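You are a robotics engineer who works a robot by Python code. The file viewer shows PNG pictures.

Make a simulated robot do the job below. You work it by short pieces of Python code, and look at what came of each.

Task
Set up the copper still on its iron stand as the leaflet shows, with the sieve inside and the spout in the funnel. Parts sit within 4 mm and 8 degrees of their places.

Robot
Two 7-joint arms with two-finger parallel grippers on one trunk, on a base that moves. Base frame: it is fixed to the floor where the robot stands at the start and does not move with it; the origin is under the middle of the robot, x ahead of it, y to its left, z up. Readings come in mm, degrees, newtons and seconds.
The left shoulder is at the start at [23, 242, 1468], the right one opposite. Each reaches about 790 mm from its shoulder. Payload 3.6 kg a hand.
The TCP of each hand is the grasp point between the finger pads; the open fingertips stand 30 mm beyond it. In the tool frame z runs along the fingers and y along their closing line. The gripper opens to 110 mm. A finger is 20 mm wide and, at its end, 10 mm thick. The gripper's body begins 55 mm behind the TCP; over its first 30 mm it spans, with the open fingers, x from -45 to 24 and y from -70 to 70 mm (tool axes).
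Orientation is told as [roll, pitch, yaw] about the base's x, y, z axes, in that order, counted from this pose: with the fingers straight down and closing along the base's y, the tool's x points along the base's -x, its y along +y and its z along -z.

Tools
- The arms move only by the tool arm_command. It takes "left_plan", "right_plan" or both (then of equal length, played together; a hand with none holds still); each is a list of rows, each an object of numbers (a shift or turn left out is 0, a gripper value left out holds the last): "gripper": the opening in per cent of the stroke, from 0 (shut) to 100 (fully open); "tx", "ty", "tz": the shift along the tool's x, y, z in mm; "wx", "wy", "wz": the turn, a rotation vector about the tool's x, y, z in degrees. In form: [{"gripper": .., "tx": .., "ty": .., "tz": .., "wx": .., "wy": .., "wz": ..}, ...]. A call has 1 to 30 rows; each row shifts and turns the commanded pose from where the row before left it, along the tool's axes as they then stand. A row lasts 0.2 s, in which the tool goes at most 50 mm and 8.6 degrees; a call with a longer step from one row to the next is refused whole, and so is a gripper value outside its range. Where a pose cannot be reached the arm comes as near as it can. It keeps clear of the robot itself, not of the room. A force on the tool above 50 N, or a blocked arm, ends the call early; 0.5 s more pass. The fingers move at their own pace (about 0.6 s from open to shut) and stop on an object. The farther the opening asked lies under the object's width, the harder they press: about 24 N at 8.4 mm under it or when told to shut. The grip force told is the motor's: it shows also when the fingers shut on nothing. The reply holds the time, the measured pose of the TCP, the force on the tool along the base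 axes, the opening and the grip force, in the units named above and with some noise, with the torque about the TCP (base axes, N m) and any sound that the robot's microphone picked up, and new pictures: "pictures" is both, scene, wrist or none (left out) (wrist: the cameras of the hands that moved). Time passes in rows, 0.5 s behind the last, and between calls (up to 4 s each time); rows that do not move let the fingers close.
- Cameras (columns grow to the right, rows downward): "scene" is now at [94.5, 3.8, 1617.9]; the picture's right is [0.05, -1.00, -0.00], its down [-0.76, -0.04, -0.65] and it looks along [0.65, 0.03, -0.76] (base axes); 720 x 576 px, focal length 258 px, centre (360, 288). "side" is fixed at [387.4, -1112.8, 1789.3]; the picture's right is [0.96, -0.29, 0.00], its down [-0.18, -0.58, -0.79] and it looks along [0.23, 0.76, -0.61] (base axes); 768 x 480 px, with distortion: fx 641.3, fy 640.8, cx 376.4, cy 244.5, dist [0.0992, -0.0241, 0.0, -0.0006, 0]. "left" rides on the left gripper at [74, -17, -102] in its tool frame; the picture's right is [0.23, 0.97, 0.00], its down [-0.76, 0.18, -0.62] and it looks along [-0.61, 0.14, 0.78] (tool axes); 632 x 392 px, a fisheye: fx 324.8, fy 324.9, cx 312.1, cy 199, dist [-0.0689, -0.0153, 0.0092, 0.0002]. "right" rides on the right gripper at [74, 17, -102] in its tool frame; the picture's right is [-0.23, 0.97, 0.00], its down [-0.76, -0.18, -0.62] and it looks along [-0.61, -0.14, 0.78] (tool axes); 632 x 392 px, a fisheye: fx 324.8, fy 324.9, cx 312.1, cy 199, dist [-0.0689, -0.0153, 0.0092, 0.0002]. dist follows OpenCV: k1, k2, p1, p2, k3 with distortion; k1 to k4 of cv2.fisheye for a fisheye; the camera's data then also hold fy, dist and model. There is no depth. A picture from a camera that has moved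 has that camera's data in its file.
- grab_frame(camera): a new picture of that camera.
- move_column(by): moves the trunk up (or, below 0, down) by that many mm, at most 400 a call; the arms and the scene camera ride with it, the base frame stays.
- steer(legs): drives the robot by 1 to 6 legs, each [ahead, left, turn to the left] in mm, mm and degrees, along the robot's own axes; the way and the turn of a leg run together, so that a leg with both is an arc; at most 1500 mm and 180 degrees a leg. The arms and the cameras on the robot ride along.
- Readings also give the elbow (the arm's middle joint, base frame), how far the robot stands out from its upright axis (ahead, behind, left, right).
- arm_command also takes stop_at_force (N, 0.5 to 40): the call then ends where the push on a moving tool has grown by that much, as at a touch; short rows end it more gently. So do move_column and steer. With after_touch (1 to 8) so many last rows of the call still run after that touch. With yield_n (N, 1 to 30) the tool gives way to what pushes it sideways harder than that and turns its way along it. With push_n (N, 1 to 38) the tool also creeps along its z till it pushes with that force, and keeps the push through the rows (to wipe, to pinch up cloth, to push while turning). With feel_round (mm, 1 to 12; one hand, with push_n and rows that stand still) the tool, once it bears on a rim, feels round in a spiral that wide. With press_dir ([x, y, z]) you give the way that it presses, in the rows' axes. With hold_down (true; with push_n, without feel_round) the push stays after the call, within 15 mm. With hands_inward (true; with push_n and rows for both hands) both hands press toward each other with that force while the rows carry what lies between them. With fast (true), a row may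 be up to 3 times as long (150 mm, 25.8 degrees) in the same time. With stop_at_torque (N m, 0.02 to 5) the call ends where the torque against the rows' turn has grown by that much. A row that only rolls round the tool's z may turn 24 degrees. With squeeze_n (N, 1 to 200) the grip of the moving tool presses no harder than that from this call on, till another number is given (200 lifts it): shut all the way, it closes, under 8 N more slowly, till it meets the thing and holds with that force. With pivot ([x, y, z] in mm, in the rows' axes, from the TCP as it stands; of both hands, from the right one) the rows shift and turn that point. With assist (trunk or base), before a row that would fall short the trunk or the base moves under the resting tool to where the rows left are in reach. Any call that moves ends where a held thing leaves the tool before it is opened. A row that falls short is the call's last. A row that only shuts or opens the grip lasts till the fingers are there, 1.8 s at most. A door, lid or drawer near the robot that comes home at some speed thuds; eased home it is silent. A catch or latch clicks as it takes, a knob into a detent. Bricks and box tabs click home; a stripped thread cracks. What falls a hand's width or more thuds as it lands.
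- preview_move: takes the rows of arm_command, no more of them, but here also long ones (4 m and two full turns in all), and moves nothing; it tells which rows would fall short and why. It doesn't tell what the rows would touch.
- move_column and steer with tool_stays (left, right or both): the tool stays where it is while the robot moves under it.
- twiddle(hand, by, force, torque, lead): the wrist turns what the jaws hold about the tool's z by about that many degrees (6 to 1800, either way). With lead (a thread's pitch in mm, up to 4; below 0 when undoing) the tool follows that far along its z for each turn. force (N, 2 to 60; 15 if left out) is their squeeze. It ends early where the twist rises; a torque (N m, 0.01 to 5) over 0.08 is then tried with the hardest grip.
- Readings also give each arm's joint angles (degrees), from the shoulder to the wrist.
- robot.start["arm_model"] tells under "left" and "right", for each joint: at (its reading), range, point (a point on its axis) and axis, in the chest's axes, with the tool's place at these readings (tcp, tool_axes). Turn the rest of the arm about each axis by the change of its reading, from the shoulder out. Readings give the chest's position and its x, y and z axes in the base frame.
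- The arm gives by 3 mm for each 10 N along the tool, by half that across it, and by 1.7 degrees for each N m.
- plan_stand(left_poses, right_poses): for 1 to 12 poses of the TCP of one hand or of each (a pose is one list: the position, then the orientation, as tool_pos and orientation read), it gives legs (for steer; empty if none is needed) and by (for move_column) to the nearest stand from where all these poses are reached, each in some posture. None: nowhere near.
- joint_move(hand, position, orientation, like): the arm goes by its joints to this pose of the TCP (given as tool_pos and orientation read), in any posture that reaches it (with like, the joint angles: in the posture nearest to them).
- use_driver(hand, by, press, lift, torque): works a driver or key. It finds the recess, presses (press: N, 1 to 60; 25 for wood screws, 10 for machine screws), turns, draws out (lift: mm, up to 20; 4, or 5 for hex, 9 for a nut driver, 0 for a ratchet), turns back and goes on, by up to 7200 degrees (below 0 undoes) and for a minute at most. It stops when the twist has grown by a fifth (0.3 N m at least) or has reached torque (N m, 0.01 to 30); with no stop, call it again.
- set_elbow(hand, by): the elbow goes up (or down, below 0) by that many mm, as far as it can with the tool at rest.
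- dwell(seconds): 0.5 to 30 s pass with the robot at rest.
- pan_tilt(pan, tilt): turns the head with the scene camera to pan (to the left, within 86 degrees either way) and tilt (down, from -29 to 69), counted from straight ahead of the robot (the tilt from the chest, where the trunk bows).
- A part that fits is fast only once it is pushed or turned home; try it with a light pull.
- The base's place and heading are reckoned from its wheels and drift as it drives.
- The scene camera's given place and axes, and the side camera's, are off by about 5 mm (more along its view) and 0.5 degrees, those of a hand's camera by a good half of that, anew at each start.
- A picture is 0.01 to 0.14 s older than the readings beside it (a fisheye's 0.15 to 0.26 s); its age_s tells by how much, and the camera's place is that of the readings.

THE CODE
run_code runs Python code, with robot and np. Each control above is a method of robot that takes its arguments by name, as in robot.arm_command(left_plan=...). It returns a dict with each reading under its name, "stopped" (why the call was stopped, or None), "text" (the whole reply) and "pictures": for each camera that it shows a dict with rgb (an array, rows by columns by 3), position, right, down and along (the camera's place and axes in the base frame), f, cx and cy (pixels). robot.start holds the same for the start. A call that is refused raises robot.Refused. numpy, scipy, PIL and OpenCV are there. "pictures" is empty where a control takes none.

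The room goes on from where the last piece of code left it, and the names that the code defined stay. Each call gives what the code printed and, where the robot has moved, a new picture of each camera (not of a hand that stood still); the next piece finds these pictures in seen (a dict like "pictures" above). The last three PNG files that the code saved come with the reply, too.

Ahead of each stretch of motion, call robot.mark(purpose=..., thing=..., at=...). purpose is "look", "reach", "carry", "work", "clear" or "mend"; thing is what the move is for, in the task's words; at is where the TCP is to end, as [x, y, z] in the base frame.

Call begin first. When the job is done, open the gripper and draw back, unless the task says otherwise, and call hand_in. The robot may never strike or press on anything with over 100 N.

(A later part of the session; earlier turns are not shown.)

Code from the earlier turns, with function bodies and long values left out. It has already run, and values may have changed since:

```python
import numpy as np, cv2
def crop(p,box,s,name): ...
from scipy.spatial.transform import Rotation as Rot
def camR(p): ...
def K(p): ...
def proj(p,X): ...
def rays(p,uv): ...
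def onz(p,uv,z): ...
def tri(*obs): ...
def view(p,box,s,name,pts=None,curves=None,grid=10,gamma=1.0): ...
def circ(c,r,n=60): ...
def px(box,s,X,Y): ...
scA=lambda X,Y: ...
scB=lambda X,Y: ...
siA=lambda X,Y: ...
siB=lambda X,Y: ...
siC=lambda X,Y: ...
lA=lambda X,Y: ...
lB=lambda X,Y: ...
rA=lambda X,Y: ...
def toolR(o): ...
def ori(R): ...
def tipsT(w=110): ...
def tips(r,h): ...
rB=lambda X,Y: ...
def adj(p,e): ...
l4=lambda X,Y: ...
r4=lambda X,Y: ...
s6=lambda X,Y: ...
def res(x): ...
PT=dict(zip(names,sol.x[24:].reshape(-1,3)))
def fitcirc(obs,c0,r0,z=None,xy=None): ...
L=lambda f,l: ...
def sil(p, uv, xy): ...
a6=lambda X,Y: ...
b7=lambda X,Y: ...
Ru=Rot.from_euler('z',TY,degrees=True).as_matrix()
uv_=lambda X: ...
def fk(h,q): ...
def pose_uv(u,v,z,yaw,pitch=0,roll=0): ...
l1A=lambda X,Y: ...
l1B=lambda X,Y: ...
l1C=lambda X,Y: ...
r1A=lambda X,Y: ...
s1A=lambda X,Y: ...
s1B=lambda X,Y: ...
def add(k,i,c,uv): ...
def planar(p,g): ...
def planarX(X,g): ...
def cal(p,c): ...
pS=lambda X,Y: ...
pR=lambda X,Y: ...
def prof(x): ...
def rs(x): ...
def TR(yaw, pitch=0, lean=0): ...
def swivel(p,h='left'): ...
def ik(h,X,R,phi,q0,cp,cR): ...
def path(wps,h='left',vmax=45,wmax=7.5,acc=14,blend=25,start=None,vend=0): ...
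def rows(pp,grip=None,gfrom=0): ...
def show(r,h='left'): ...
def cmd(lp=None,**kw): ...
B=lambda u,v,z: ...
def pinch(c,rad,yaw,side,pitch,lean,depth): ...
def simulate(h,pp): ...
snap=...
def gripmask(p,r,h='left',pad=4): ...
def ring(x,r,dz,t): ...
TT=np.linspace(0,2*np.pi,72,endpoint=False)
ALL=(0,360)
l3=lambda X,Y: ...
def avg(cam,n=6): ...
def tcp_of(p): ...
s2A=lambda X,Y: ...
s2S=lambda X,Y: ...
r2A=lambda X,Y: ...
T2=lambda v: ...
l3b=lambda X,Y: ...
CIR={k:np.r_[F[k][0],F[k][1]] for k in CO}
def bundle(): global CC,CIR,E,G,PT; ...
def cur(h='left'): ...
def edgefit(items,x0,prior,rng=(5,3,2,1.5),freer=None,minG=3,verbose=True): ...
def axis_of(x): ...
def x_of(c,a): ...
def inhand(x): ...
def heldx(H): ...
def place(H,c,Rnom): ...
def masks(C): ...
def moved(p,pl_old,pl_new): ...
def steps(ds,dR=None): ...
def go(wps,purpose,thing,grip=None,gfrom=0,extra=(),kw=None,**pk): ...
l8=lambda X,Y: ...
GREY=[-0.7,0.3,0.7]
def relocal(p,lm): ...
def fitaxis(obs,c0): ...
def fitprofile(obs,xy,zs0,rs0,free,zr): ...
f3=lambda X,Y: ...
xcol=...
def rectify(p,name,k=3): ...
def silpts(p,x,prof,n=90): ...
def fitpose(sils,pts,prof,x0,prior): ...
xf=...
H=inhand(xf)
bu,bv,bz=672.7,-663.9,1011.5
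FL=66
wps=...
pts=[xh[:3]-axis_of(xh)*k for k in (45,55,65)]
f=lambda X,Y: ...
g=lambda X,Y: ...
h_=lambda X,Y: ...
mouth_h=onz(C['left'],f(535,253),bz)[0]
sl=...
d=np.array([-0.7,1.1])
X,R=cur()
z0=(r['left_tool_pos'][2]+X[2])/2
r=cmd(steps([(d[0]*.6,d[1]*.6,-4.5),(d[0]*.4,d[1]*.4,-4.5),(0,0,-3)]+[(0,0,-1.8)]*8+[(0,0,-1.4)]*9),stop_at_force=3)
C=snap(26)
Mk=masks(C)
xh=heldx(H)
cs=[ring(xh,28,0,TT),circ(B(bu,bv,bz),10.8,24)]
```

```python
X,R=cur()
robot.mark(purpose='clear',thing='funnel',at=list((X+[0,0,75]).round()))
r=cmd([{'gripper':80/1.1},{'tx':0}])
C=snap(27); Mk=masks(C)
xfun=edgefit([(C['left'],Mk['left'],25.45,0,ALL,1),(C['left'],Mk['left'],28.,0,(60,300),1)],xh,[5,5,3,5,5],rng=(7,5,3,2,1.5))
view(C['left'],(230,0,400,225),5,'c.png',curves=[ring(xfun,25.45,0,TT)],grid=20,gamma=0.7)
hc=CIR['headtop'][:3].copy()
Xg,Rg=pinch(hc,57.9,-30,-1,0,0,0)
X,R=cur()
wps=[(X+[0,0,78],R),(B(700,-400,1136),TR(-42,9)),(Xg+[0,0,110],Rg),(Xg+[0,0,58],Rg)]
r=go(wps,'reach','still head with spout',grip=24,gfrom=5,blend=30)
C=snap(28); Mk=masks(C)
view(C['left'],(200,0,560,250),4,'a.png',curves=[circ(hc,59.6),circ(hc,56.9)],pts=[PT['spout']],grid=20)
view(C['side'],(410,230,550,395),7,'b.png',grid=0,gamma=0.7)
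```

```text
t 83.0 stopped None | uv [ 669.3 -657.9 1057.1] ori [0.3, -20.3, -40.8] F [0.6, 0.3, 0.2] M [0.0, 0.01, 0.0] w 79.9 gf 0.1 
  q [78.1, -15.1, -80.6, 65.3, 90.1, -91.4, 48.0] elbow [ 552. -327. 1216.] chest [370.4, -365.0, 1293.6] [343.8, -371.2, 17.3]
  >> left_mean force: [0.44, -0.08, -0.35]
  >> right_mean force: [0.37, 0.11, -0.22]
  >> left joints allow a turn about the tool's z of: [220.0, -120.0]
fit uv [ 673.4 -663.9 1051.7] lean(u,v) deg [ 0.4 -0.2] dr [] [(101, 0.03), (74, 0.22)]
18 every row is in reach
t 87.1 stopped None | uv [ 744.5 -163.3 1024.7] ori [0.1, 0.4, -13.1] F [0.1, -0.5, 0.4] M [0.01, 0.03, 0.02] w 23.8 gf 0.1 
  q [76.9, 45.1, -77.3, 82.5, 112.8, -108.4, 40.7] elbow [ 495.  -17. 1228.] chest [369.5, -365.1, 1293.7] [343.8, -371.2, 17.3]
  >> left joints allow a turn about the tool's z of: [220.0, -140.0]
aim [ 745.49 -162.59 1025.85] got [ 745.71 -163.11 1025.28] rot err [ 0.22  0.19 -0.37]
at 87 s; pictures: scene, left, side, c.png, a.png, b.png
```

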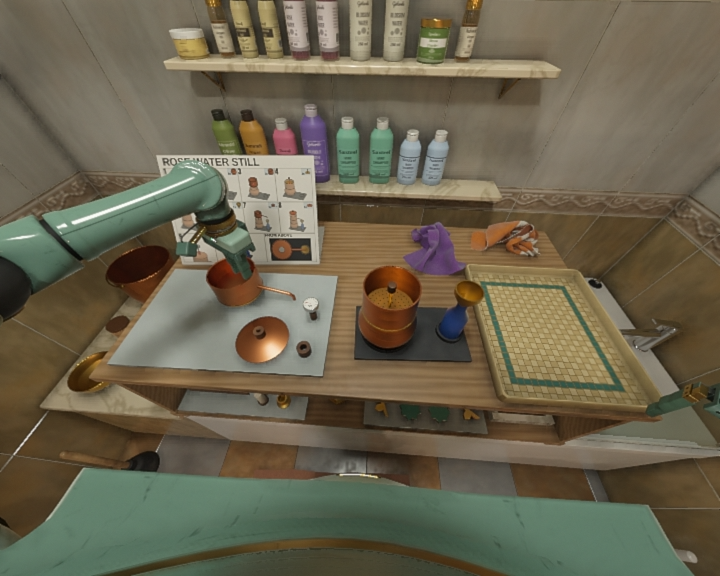

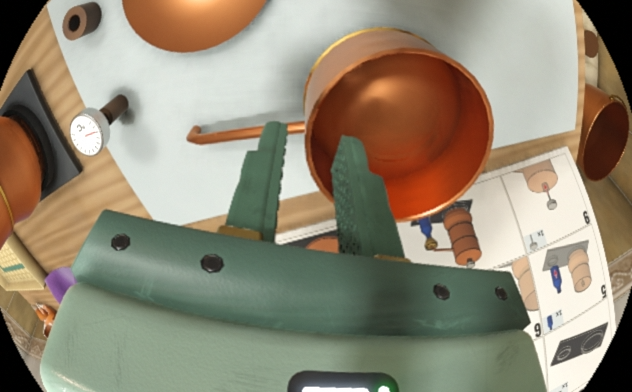

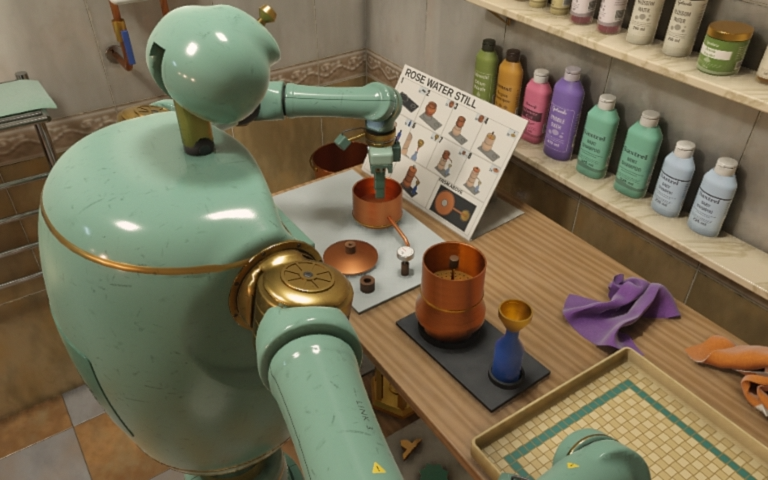

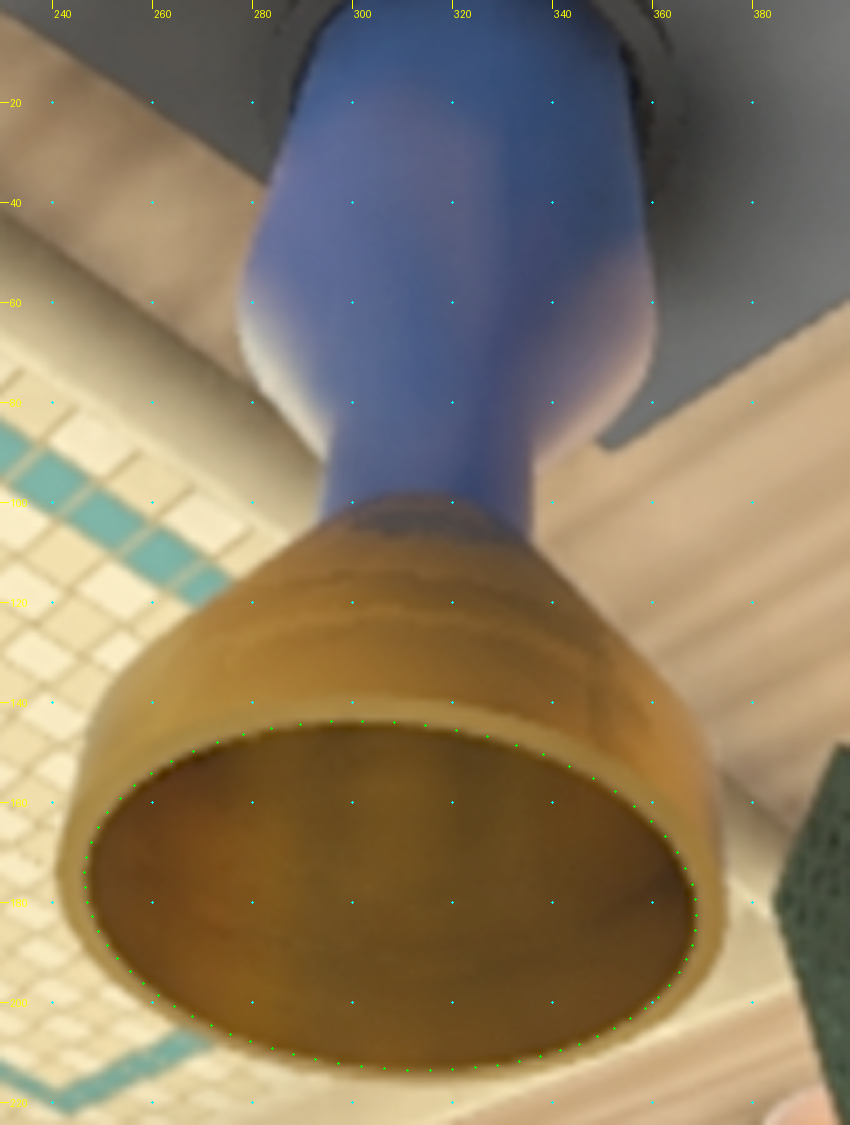

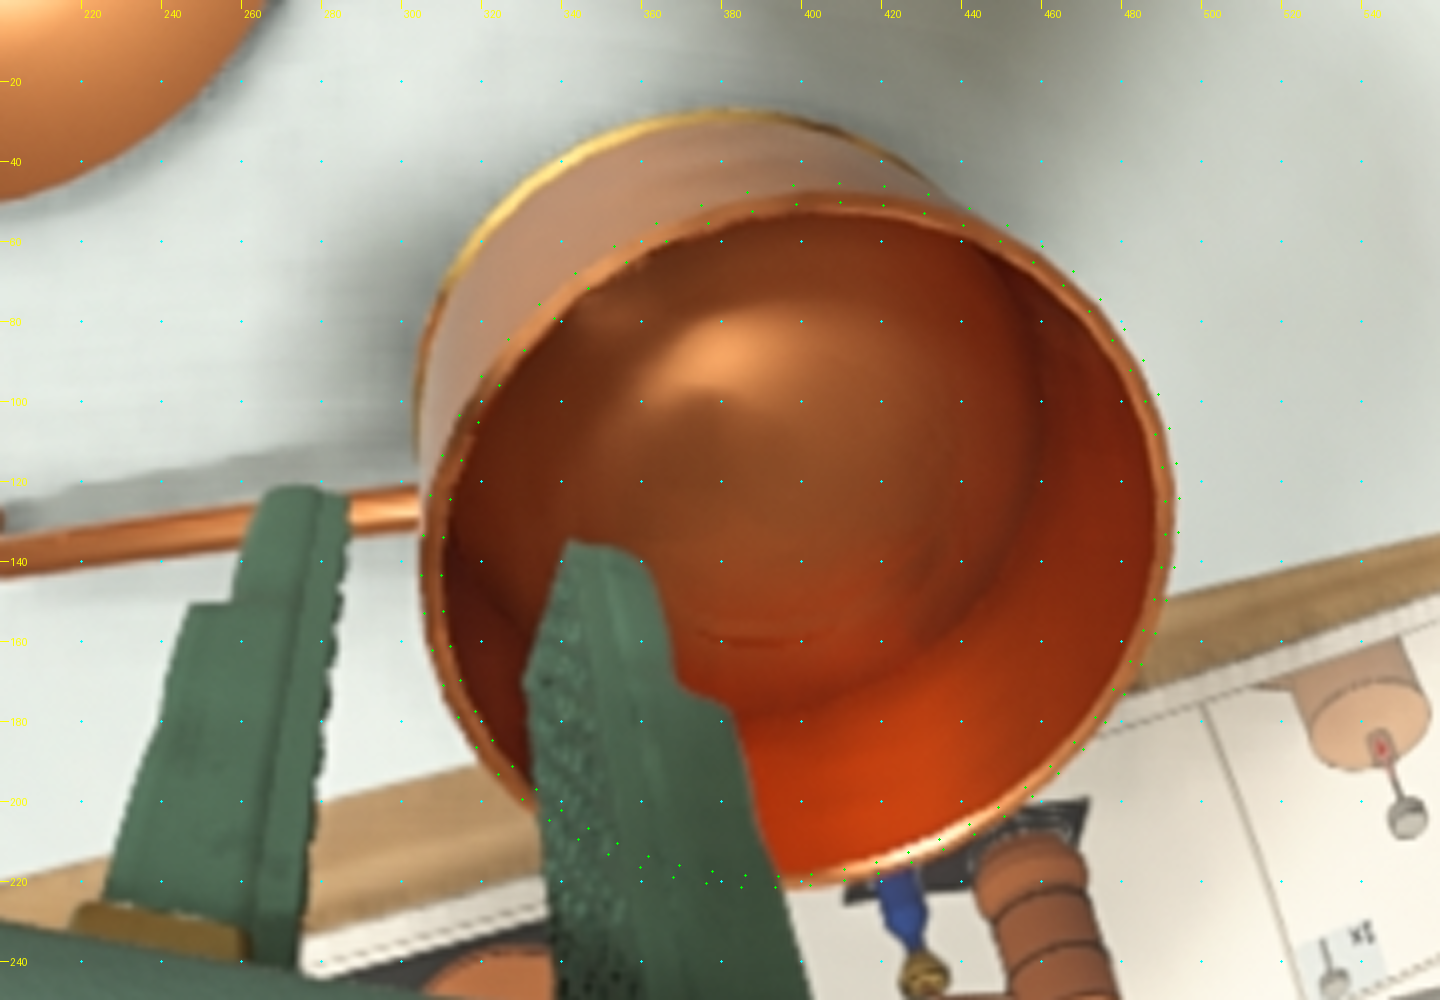

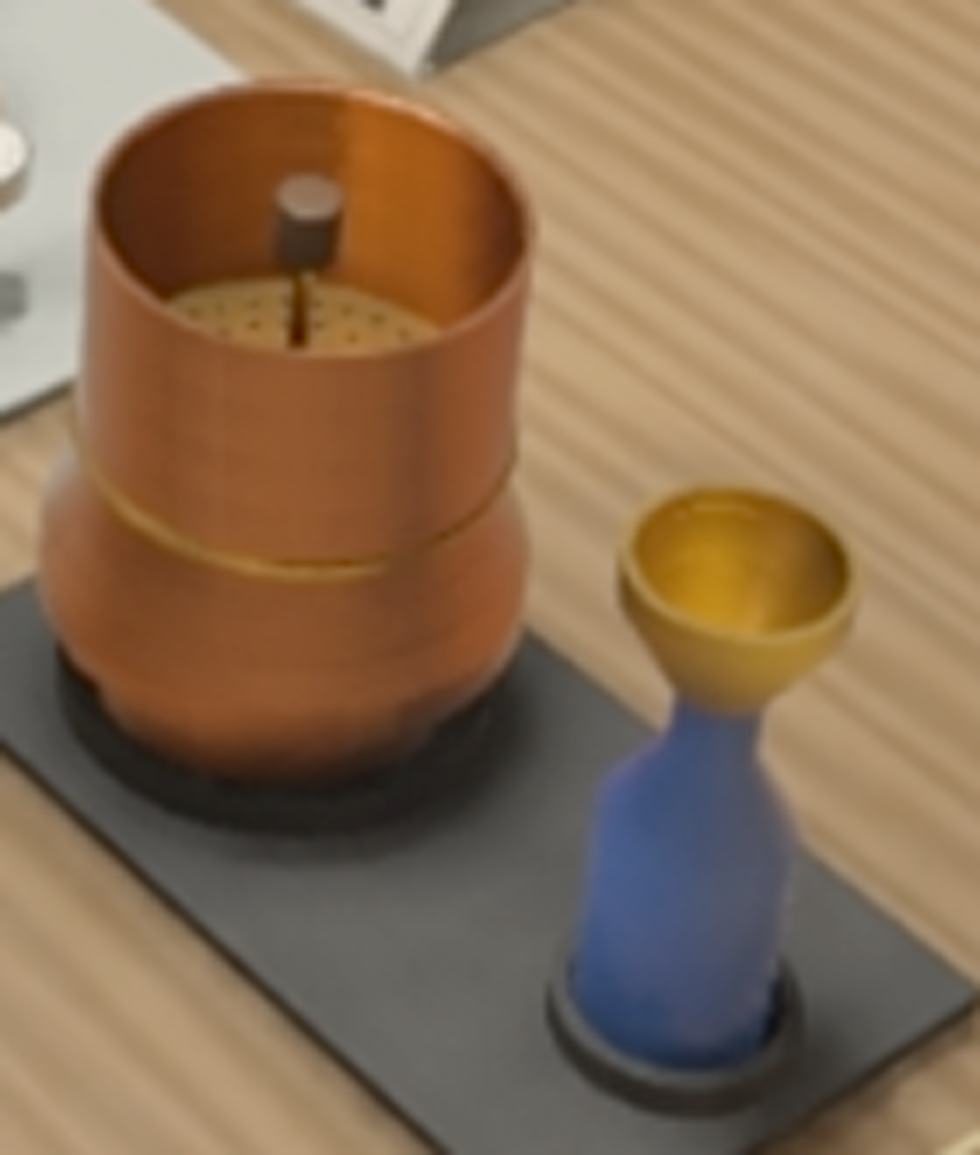

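```python
xfun=edgefit([(C['side'],None,25.4,0,ALL,1),(C['scene'],None,25.4,0,ALL,1)],np.r_[xfun[:3],0,0],[5,5,3,.01,.01],rng=(3,2,1.5),freer=[25.4])
xcol=edgefit([(C['side'],None,55.7,0,ALL,1),(C['scene'],None,55.7,0,ALL,1)],np.r_[xcol[:3],0,0],[9,9,9,.01,.01])
x=edgefit([(C['left'],Mk['left'],59.6,-1,(60,300),GREY),(C['left'],Mk['left'],56.9,0,(-110,110),1)],np.r_[hc,0,0],[9,9,.3,.01,.01],rng=(4,3,2,1.5),freer=[59.6,56.9])
f=lambda X,Y:px((200,0),4,X,Y)
print('flange',fitcirc([(C['left'],L(f,[(412,400),(445,275),(560,158),(730,107),(860,135),(920,175)])),(CC[1,'left'],L(l1A,[(880,905),(1130,668),(975,735)]))],np.r_[x[:2],898],61,xy=x[:2]))
print('floor edge',fitcirc([(C['left'],L(f,[(1043,430),(1015,290),(980,590),(860,688),(770,712),(500,585)]))],np.r_[x[:2],920],57,xy=x[:2]))
hc=x[:3].copy(); HRO,HRI=59.6+x[5],56.9+x[6]
Xg,Rg=pinch(hc,(HRO+HRI)/2-0.2,-30,-1,0,0,-1)
r=go([(Xg,Rg)],'reach','still head with spout',kw=dict(stop_at_force=4),acc=10,vmax=10,wmax=2)
if r['stopped'] is None:
    r=cmd([{'gripper':0},{'tx':0}])
C=snap(29); Mk=masks(C)
x=edgefit([(C['left'],Mk['left'],HRO,-1,(60,300),GREY),(C['left'],Mk['left'],HRI,0,(-110,110),1)],np.r_[hc,0,0],[9,9,3,.3,.3],rng=(8,6,4,3,2,1.5))
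view(C['left'],(140,20,600,280),3,'a.png',curves=[ring(x,HRO,-1,TT),ring(x,HRI,0,TT),ring(x,61.2,-70,TT)],pts=[PT['spout']],grid=20)
```

```text
fit uv [ 671.9 -663.6 1052.7] lean(u,v) deg [0. 0.] dr [-0.28] [(108, 0.19), (86, 0.19)]
fit uv [ 669.9 -508.4 1058.6] lean(u,v) deg [0. 0.] dr [] [(83, 0.2), (95, 0.2)]
fit uv [ 775.8 -113.1  967.8] lean(u,v) deg [-0. -0.] dr [0.14 0.09] [(61, 0.19), (47, 0.83)]
flange (array([774.3, 122.7, 900.3]), np.float64(61.9), 0.62)
floor edge (array([774.3, 122.7, 916.8]), np.float64(57.4), 2.01)
7 every row is in reach
t 89.7 stopped None | uv [ 746.9 -163.7  969.2] ori [-0.1, -0.1, -12.5] F [-0.3, 0.4, -0.4] M [0.03, 0.03, -0.01] w 23.8 gf 0.1 
  q [70.7, 43.1, -76.8, 78.4, 105.3, -100.7, 35.6] elbow [ 496.  -25. 1200.] chest [369.6, -365.1, 1293.6] [343.8, -371.2, 17.3]
  >> left joints allow a turn about the tool's z of: [210.0, -140.0]
aim [ 746.67 -163.51  968.85] got [ 747.33 -163.34  970.33] rot err [-0.11 -0.07  0.23]
t 90.5 stopped None | uv [ 746.4 -162.5  970.2] ori [0.0, -0.1, -12.4] F [-1.7, 0.4, 1.9] M [0.0, -0.13, 0.1] w 3.7 gf 24.0 
  q [70.6, 43.1, -76.9, 78.5, 105.2, -100.7, 35.9] elbow [ 496.  -25. 1200.] chest [369.0, -365.1, 1293.7] [343.8, -371.2, 17.3]
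  >> left_mean force: [-0.33, 0.13, 0.58]
  >> right_mean force: [-0.09, -0.09, -0.12]
  >> left joints allow a turn about the tool's z of: [210.0, -140.0]
fit uv [ 772.9 -117.6  973.5] lean(u,v) deg [ 0.2 -0.3] dr [] [(29, 0.85), (27, 0.58)]
at 91 s; pictures: scene, left, side, a.png
```

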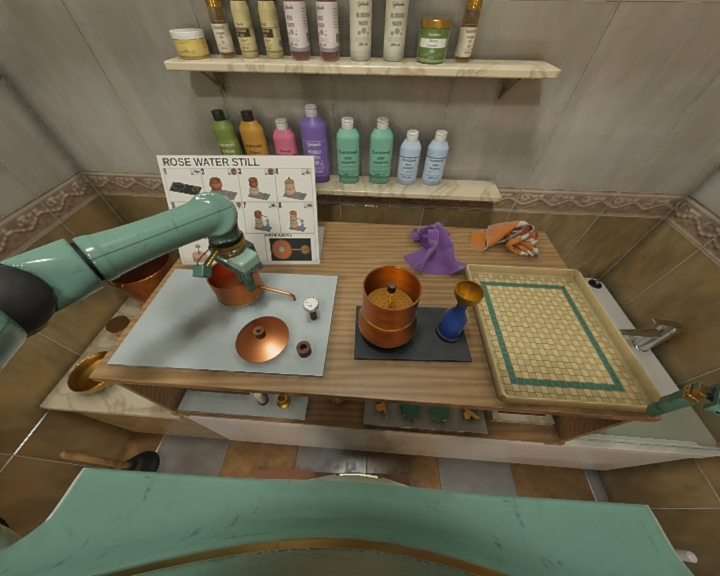

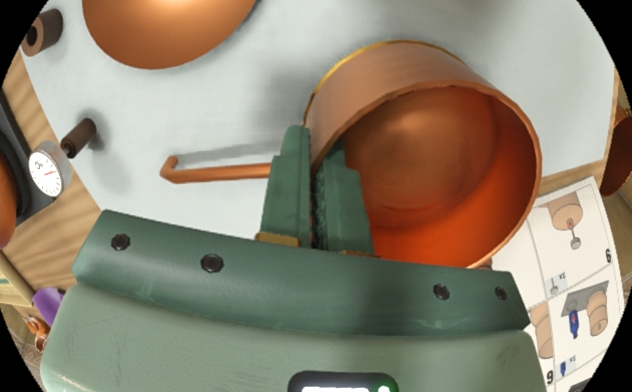

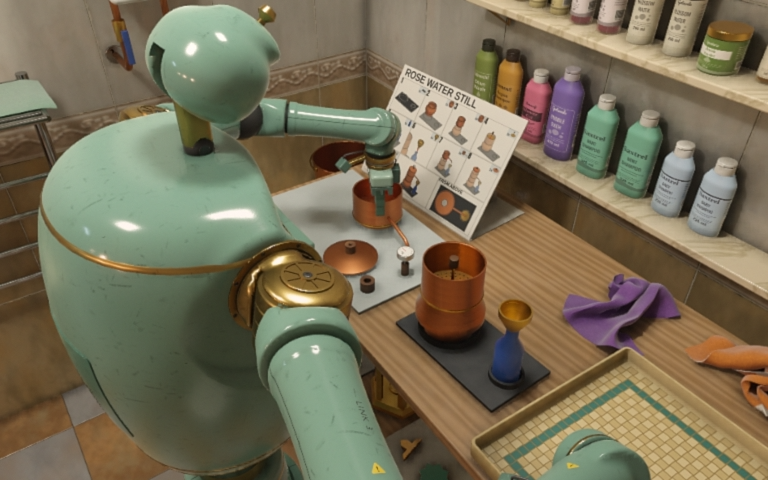

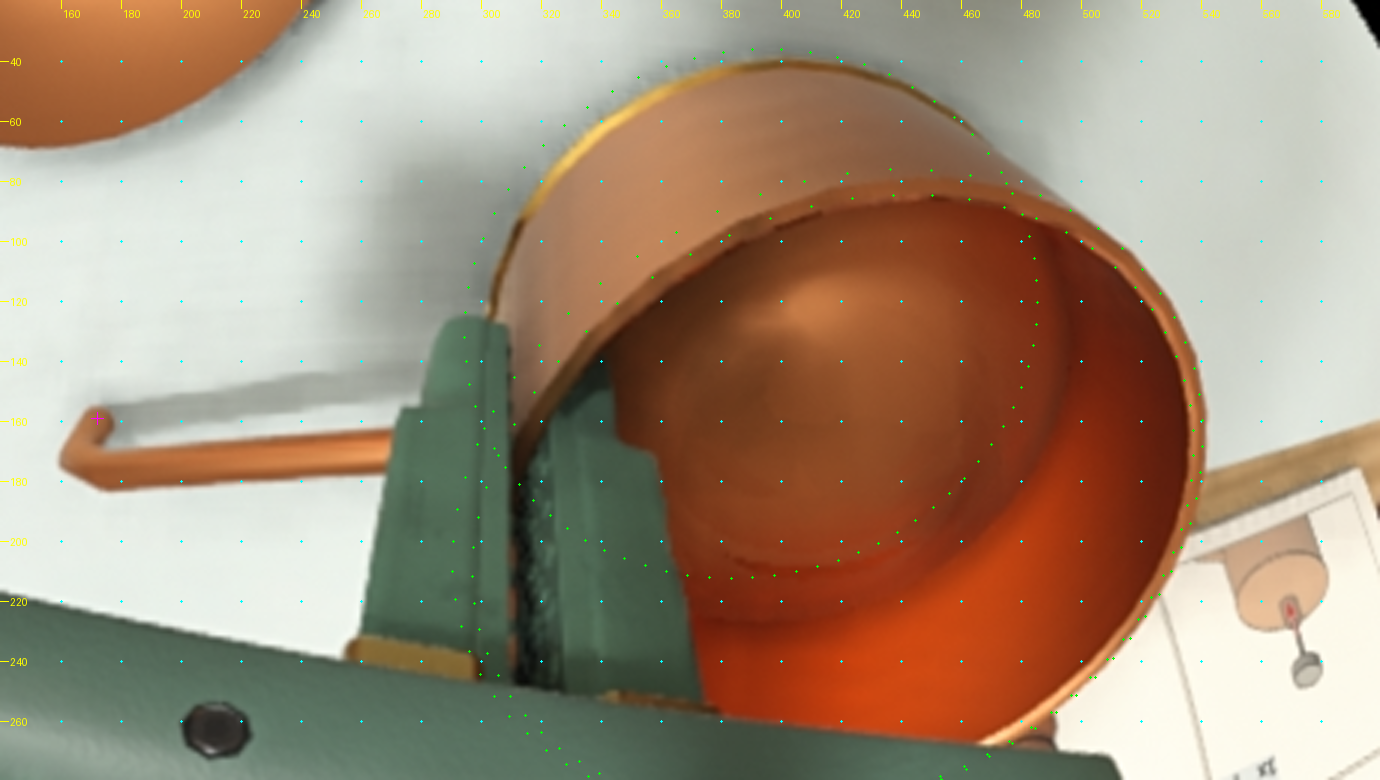

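```python
its=[(C['left'],Mk['left'],HRO,-1,(60,300),GREY),(C['left'],Mk['left'],61.9,-67.5,(-95,50),GREY),(C['left'],Mk['left'],HRI,0,(180,290),1)]
x=edgefit(its,np.r_[hc,0,0],[9,9,3,1,1],rng=(5,4,3,2,1.5))
H=inhand(x); print(H)
f=lambda X,Y:px((140,20),3,X,Y)
tip=onz(C['left'],f(97,421),891.8+x[2]-967.8)[0]; print('tip',uv_(tip),'reach',np.linalg.norm((tip-x[:3])[:2]),'dir',np.degrees(np.arctan2(*uv_(tip-x[:3])[1::-1])))
X,R=cur(); Htip=R.T@(tip-X)
view(C['left'],(140,20,600,280),3,'a.png',curves=[ring(x,HRO,-1,TT),ring(x,HRI,0,TT),ring(x,61.9,-67.5,TT)],pts=[tip],grid=20)
print('wanted dir',np.degrees(np.arctan2(*uv_(xfun[:3]-xcol[:3])[1::-1])),np.degrees(np.arctan2(*uv_(CIR['smallin'][:3]-CIR['bigin'][:3])[1::-1])),np.linalg.norm((xfun-np.r_[xcol,0])[:2]))
```

```text
fit uv [ 776.1 -113.3  969.6] lean(u,v) deg [0.1 0.1] dr [] [(31, 0.15), (41, 0.24), (7, 1.34)]
(array([-0.23, 58.35,  0.59]), array([-0.,  0., -1.]))
tip [ 751.17 -265.25  893.61] reach 153.96952121713252 dir -99.33064739339717
wanted dir -89.25594328026779 -88.49236851298403 155.19245921017975
at 91 s; pictures: a.png
```

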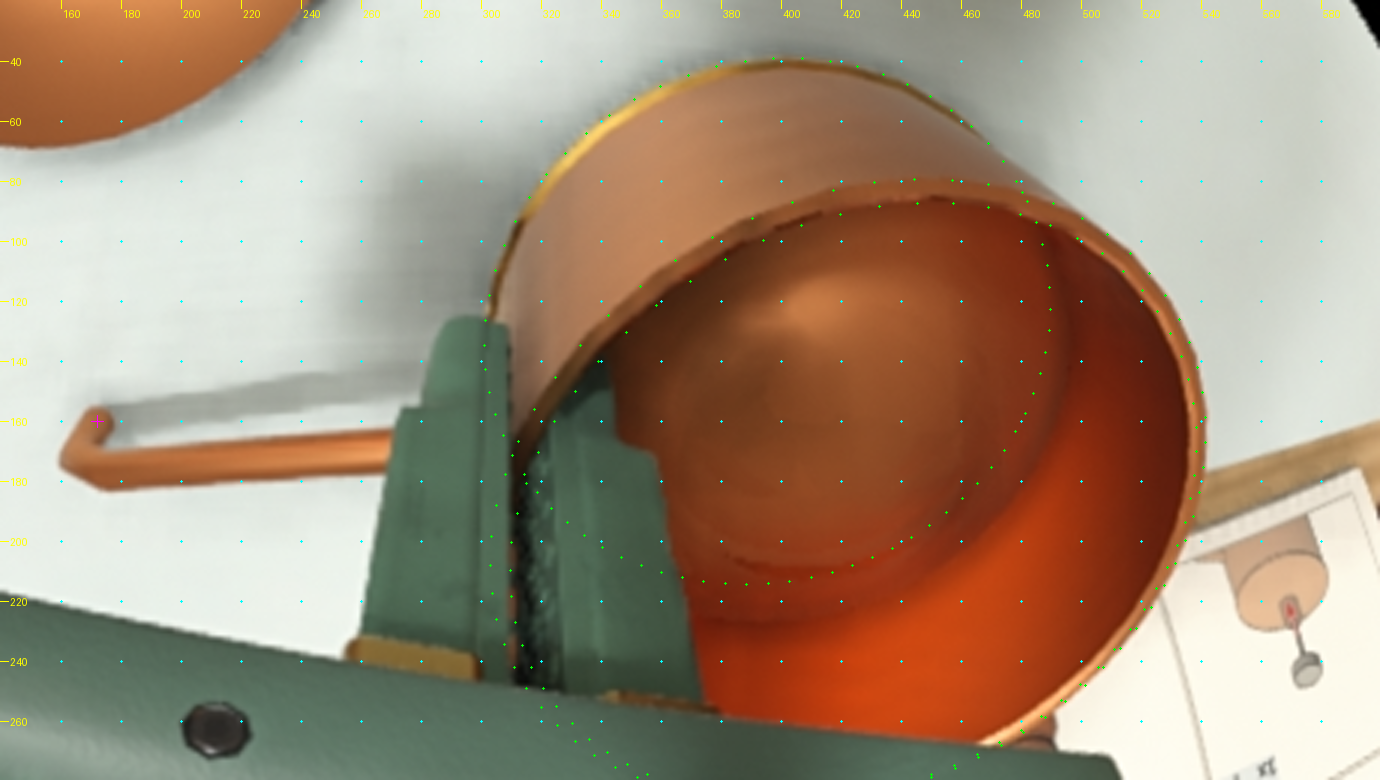

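```python
HH=81.7; cu,cv,cz=669.9,-508.5,1058.5
X,R=cur(); Rp=Rot.from_euler('z',10.4,degrees=True).as_matrix()@R; Rm=Rot.from_euler('z',3.5,degrees=True).as_matrix()@R
wps=[(X+[0,0,135],R),place(H,B(742,-235,1097+HH),Rm),place(H,B(cu,cv,1100+HH),Rp),place(H,B(cu,cv,cz+11+HH),Rp)]
r=go(wps,'carry','still head with spout',vmax=38,acc=8,blend=35)
C=snap(30); Mk=masks(C); xh=heldx(H); X,R=cur()
cs=[ring(xh,HRO,-1,TT),ring(xh,61.9,-67.5,TT),circ(B(cu,cv,cz),57.6),circ(xfun[:3],25.3,30)]; pts=[X+R@Htip]
view(C['left'],(100,0,570,280),3,'a.png',curves=cs,pts=np.r_[pts,np.array([PT[k] for k in('stBR','stBL','stFR','matBR','thermo')])],grid=20,gamma=0.8)
view(C['side'],(410,175,545,335),7,'b.png',curves=cs,pts=pts,grid=0,gamma=0.7)
view(C['scene'],(350,205,490,325),8,'c.png',curves=cs,pts=pts,grid=0,gamma=0.7)
```

```text
21 every row is in reach
t 95.2 stopped None | uv [ 648.6 -562.4 1152.4] ori [-0.3, 0.2, -2.0] F [-1.0, 0.5, -4.6] M [-0.24, 0.03, 0.02] w 3.8 gf 23.4 
  q [100.5, -6.8, -89.1, 72.5, 133.1, -112.2, 97.1] elbow [ 571. -283. 1330.] chest [370.7, -365.3, 1294.6] [343.8, -371.2, 17.3]
  >> left joints allow a turn about the tool's z of: [300.0, -100.0]
aim [ 650.54 -563.54 1151.6 ] got [ 649.88 -562.77 1151.75] rot err [-0.36  0.25  0.03]
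at 95 s; pictures: scene, left, side, a.png, b.png, c.png
```

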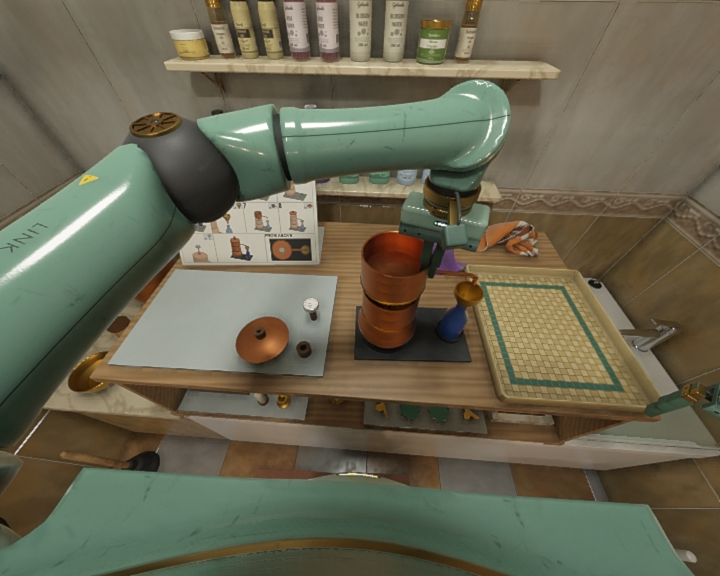

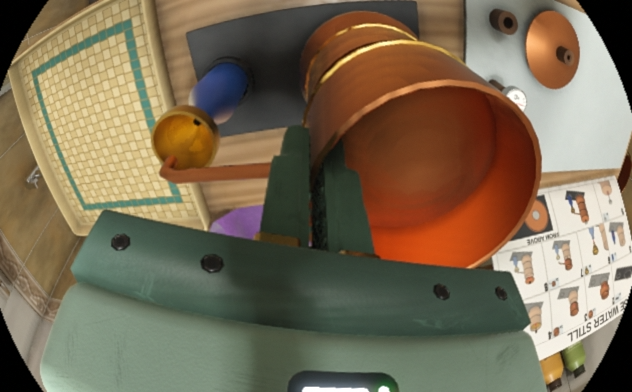

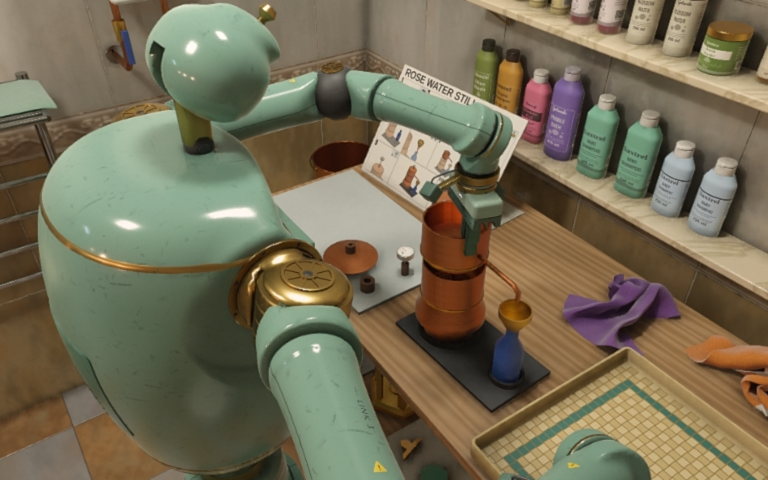

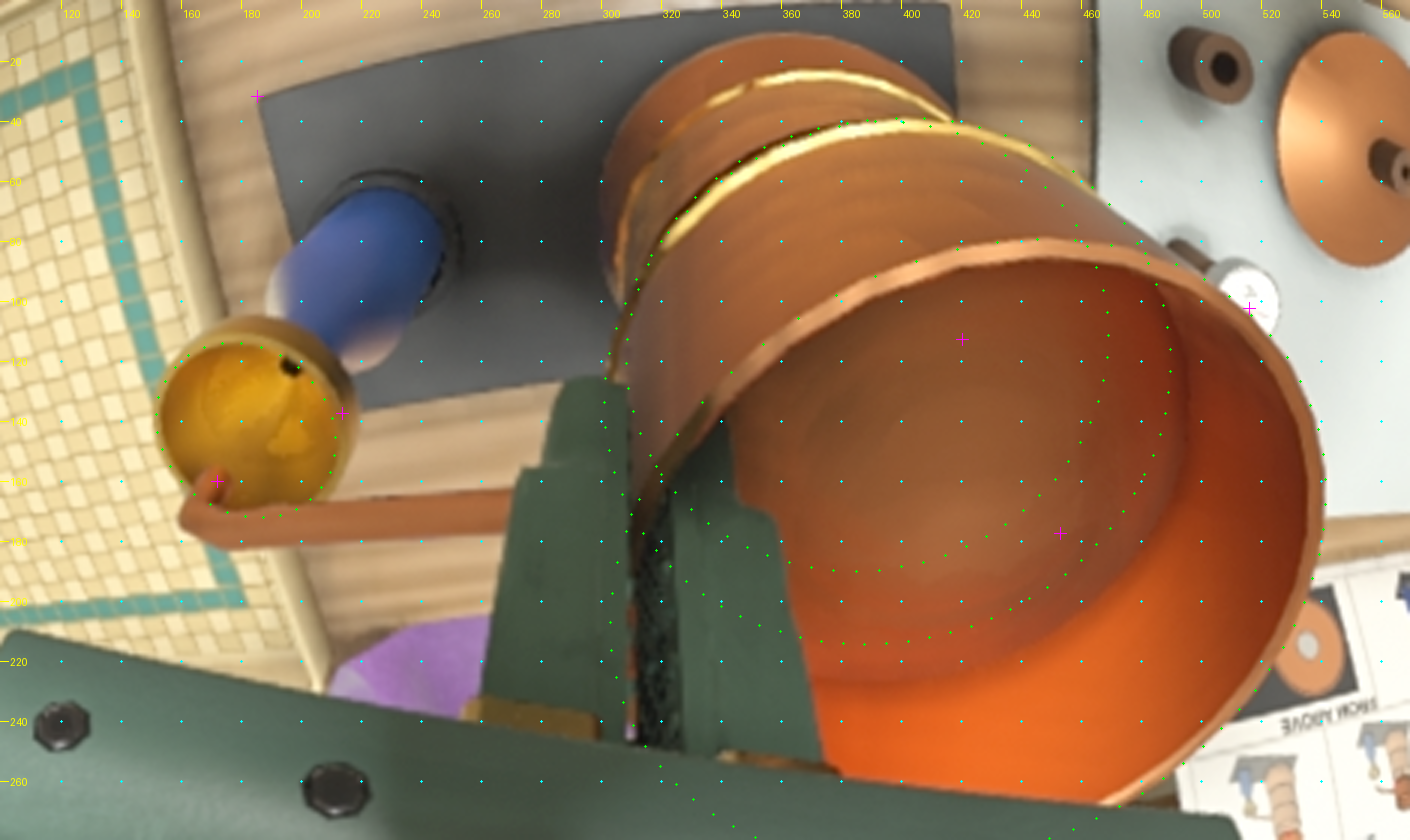

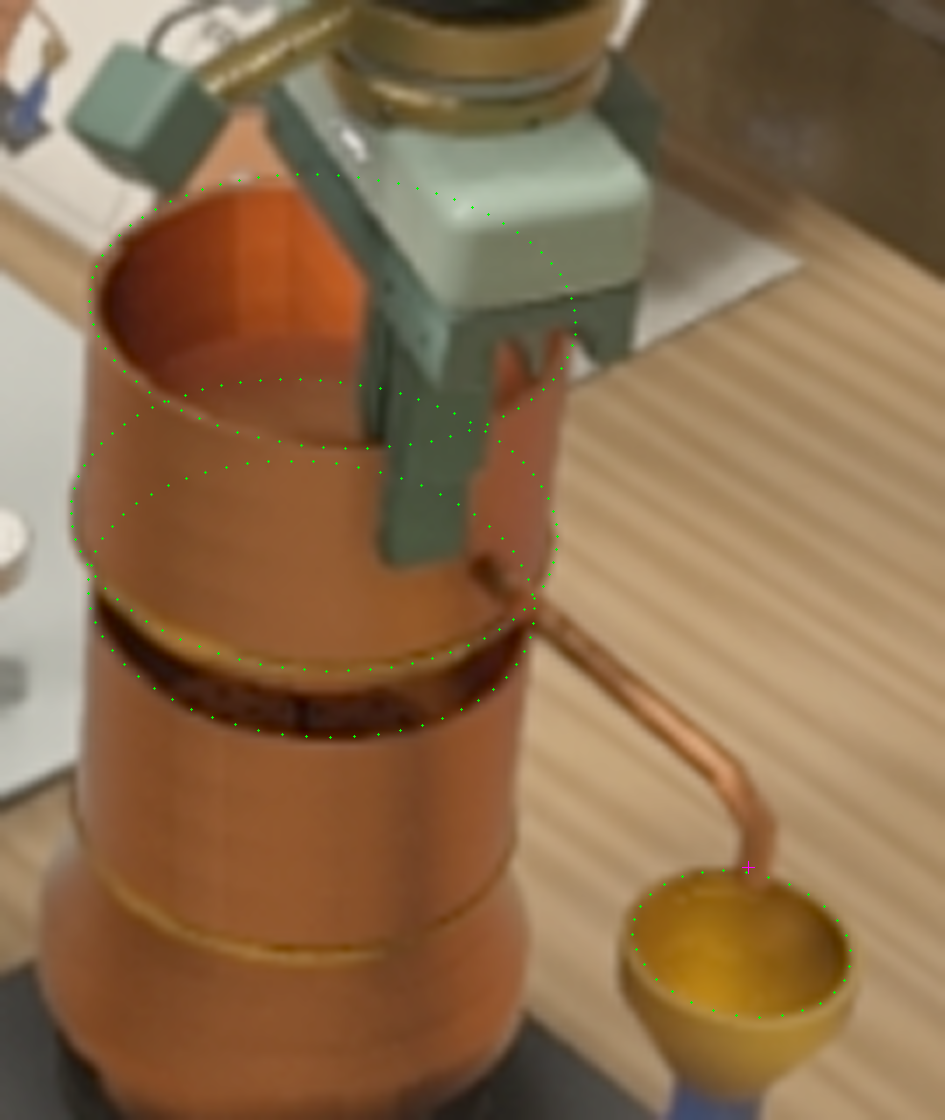

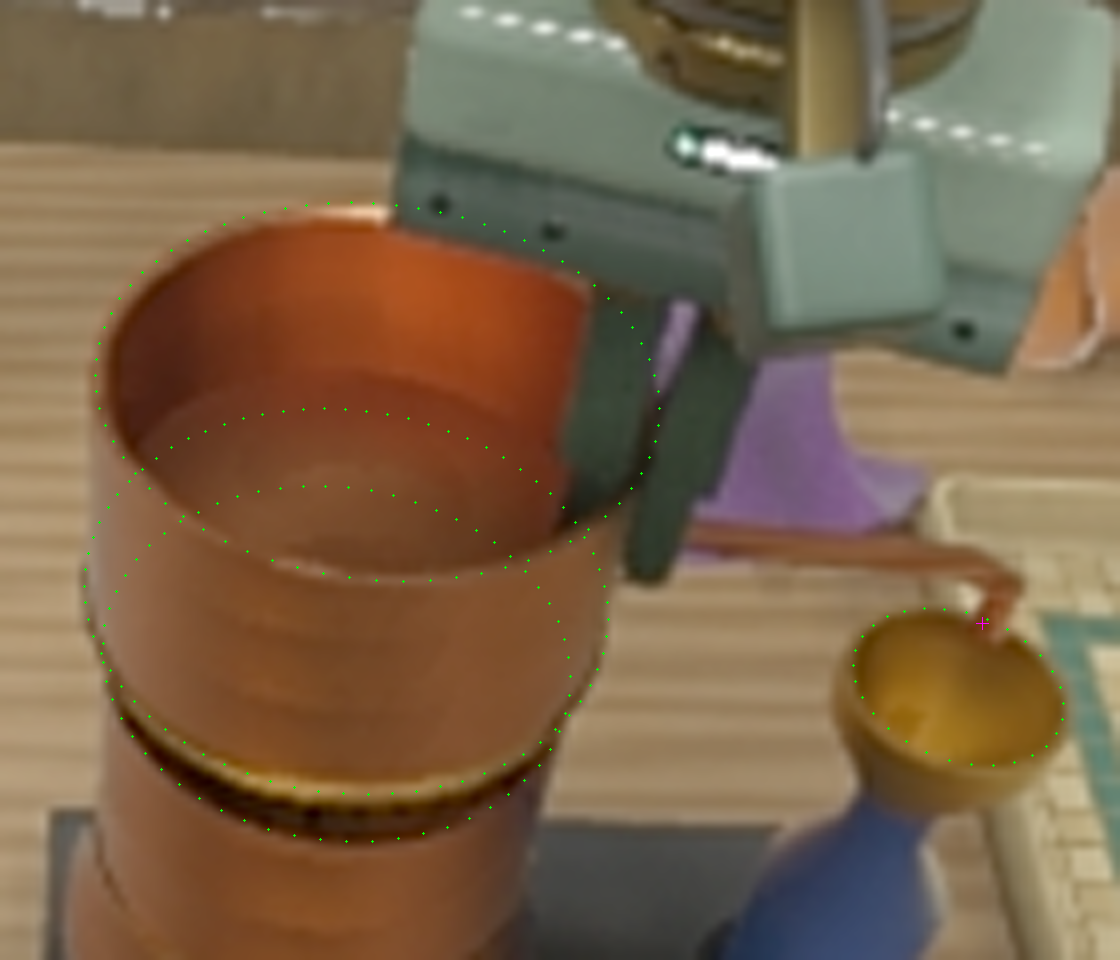

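```python
f=lambda X,Y:px((100,0),3,X,Y); g=lambda X,Y:px((410,175),7,X,Y); h_=lambda X,Y:px((350,205),8,X,Y)
print('hand: head foot',uv_(xh[:3]-HH*axis_of(xh)),'lean',np.degrees(axis_of(xh)@Ru)[:2])
a=fitaxis([(C['left'],L(f,[(614,250),(632,180),(705,101),(760,77),(815,69),(890,82),(945,113)]),59.5,986)],B(cu,cv,0))
xfh=edgefit([(C['left'],None,25.4,0,(-130,130),1)],xfun[:5],[5,5,.1,.01,.01],rng=(3,2,1.5))
print('stFR',uv_(onz(C['left'],f(257,100),887.8)),uv_(PT['stFR']))
xf=edgefit([(C['side'],Mk['side'],57.3,0,ALL,1),(C['scene'],Mk['scene'],57.3,0,ALL,1)],xh,[9,9,9,.01,.01],rng=(3,2,1.5)); print('fixed: foot',uv_(xf[:3]-HH*axis_of(xf)))
xw=fitpose([(C['side'],L(g,[(86,340),(78,460),(566,420),(558,490)])),(C['scene'],L(h_,[(91,420),(88,540),(622,535),(611,585)]))],[],([-66,-1],[59.5,59.5]),xh,[5,5,.01,.01,.01]); print('walls: foot',uv_(xw[:3]-HH*axis_of(xw)))
xw2=fitpose([(C['side'],L(g,[(87,630),(78,760),(531,690),(519,810)])),(C['scene'],L(h_,[(102,700),(100,790),(547,770),(535,830)]))],[],([-66,-1],[57.6,57.6]),xcol,[5,5,.01,.01,.01])
print('tip',uv_(tri((C['side'],np.array(g(751,878))),(C['scene'],np.array(h_(987,631))),(C['left'],np.array(f(217,481))))[0]),'funnel',uv_(xfun[:3]))
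```

```text
hand: head foot [ 668.85 -508.23 1069.22] lean [0.25 0.36]
axis [ 669.09 -510.29] res [ 0.5  0.2 -0.3 -0.3 -0.1  0.2  0.6]
fit uv [ 672.2 -662.9 1052.7] lean(u,v) deg [0. 0.] dr [] [(56, 0.31)]
stFR [[ 601.39 -706.23  887.8 ]] [ 600.15 -705.72  887.74]
fit uv [ 667.7 -507.1 1150.9] lean(u,v) deg [0.3 0.4] dr [] [(49, 0.45), (59, 0.28)]
fixed: foot [ 667.35 -507.59 1069.17]
pose uv [ 669.6 -506.9 1150.9] lean [0.3 0.4] res [ 0.2  0.6  0.6  0.7  0.2  0.4 -0.   0.4]
walls: foot [ 669.21 -507.39 1069.22]
pose uv [ 670.6 -508.8 1058.6] lean [0. 0.] res [ 0.2  0.6  0.4  0.8  0.1  0.1 -0.3  0.4]
tip [ 672.32 -663.45 1073.2 ] funnel [ 671.92 -663.63 1052.75]
at 95 s; pictures: none, as the robot has not moved
```

```python
d=np.array([1.4,-1.2]); X,R=cur(); z0=(r['left_tool_pos'][2]+X[2])/2
robot.mark(purpose='carry',thing='still head with spout',at=list((X+B(d[0],d[1],-23)).round()))
r=cmd(steps([(d[0]*.6,d[1]*.6,-3.5),(d[0]*.4,d[1]*.4,-3)]+[(0,0,-2)]*6+[(0,0,-1.3)]*8),stop_at_force=4.5)
print('sank',z0-r['left_tool_pos'][2],z0-cur()[0][2])
C=snap(31); Mk=masks(C); xh=heldx(H); print(uv_(xh[:3]))
view(C['side'],(410,175,545,335),7,'b.png',grid=0,gamma=0.7)
view(C['scene'],(350,215,490,335),8,'c.png',grid=0,gamma=0.7)
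```

```text
t 98.8 stopped stopped in row 16 (left hand): the force on the tool changed by as much as was asked; the commanded pose now lies on the row's line, as far along as the tool got | uv [ 649.9 -565.  1129.3] ori [-0.1, -0.2, -1.9] F [0.6, 0.9, -4.4] M [-0.25, 0.0, -0.02] w 3.8 gf 23.8 
  q [97.8, -7.2, -90.3, 72.4, 129.4, -110.0, 96.1] elbow [ 567. -282. 1313.] chest [370.7, -365.5, 1294.6] [343.8, -371.2, 17.3]
  >> left joints allow a turn about the tool's z of: [290.0, -100.0]
  >> stopped in row 16 (left hand): the force on the tool changed by as much as was asked; the commanded pose now lies on the row's line, as far along as the tool got
sank 22.7740258973065 23.559384069488488
[ 669.6  -510.63 1127.98]
at 99 s; pictures: scene, left, side, b.png, c.png
```

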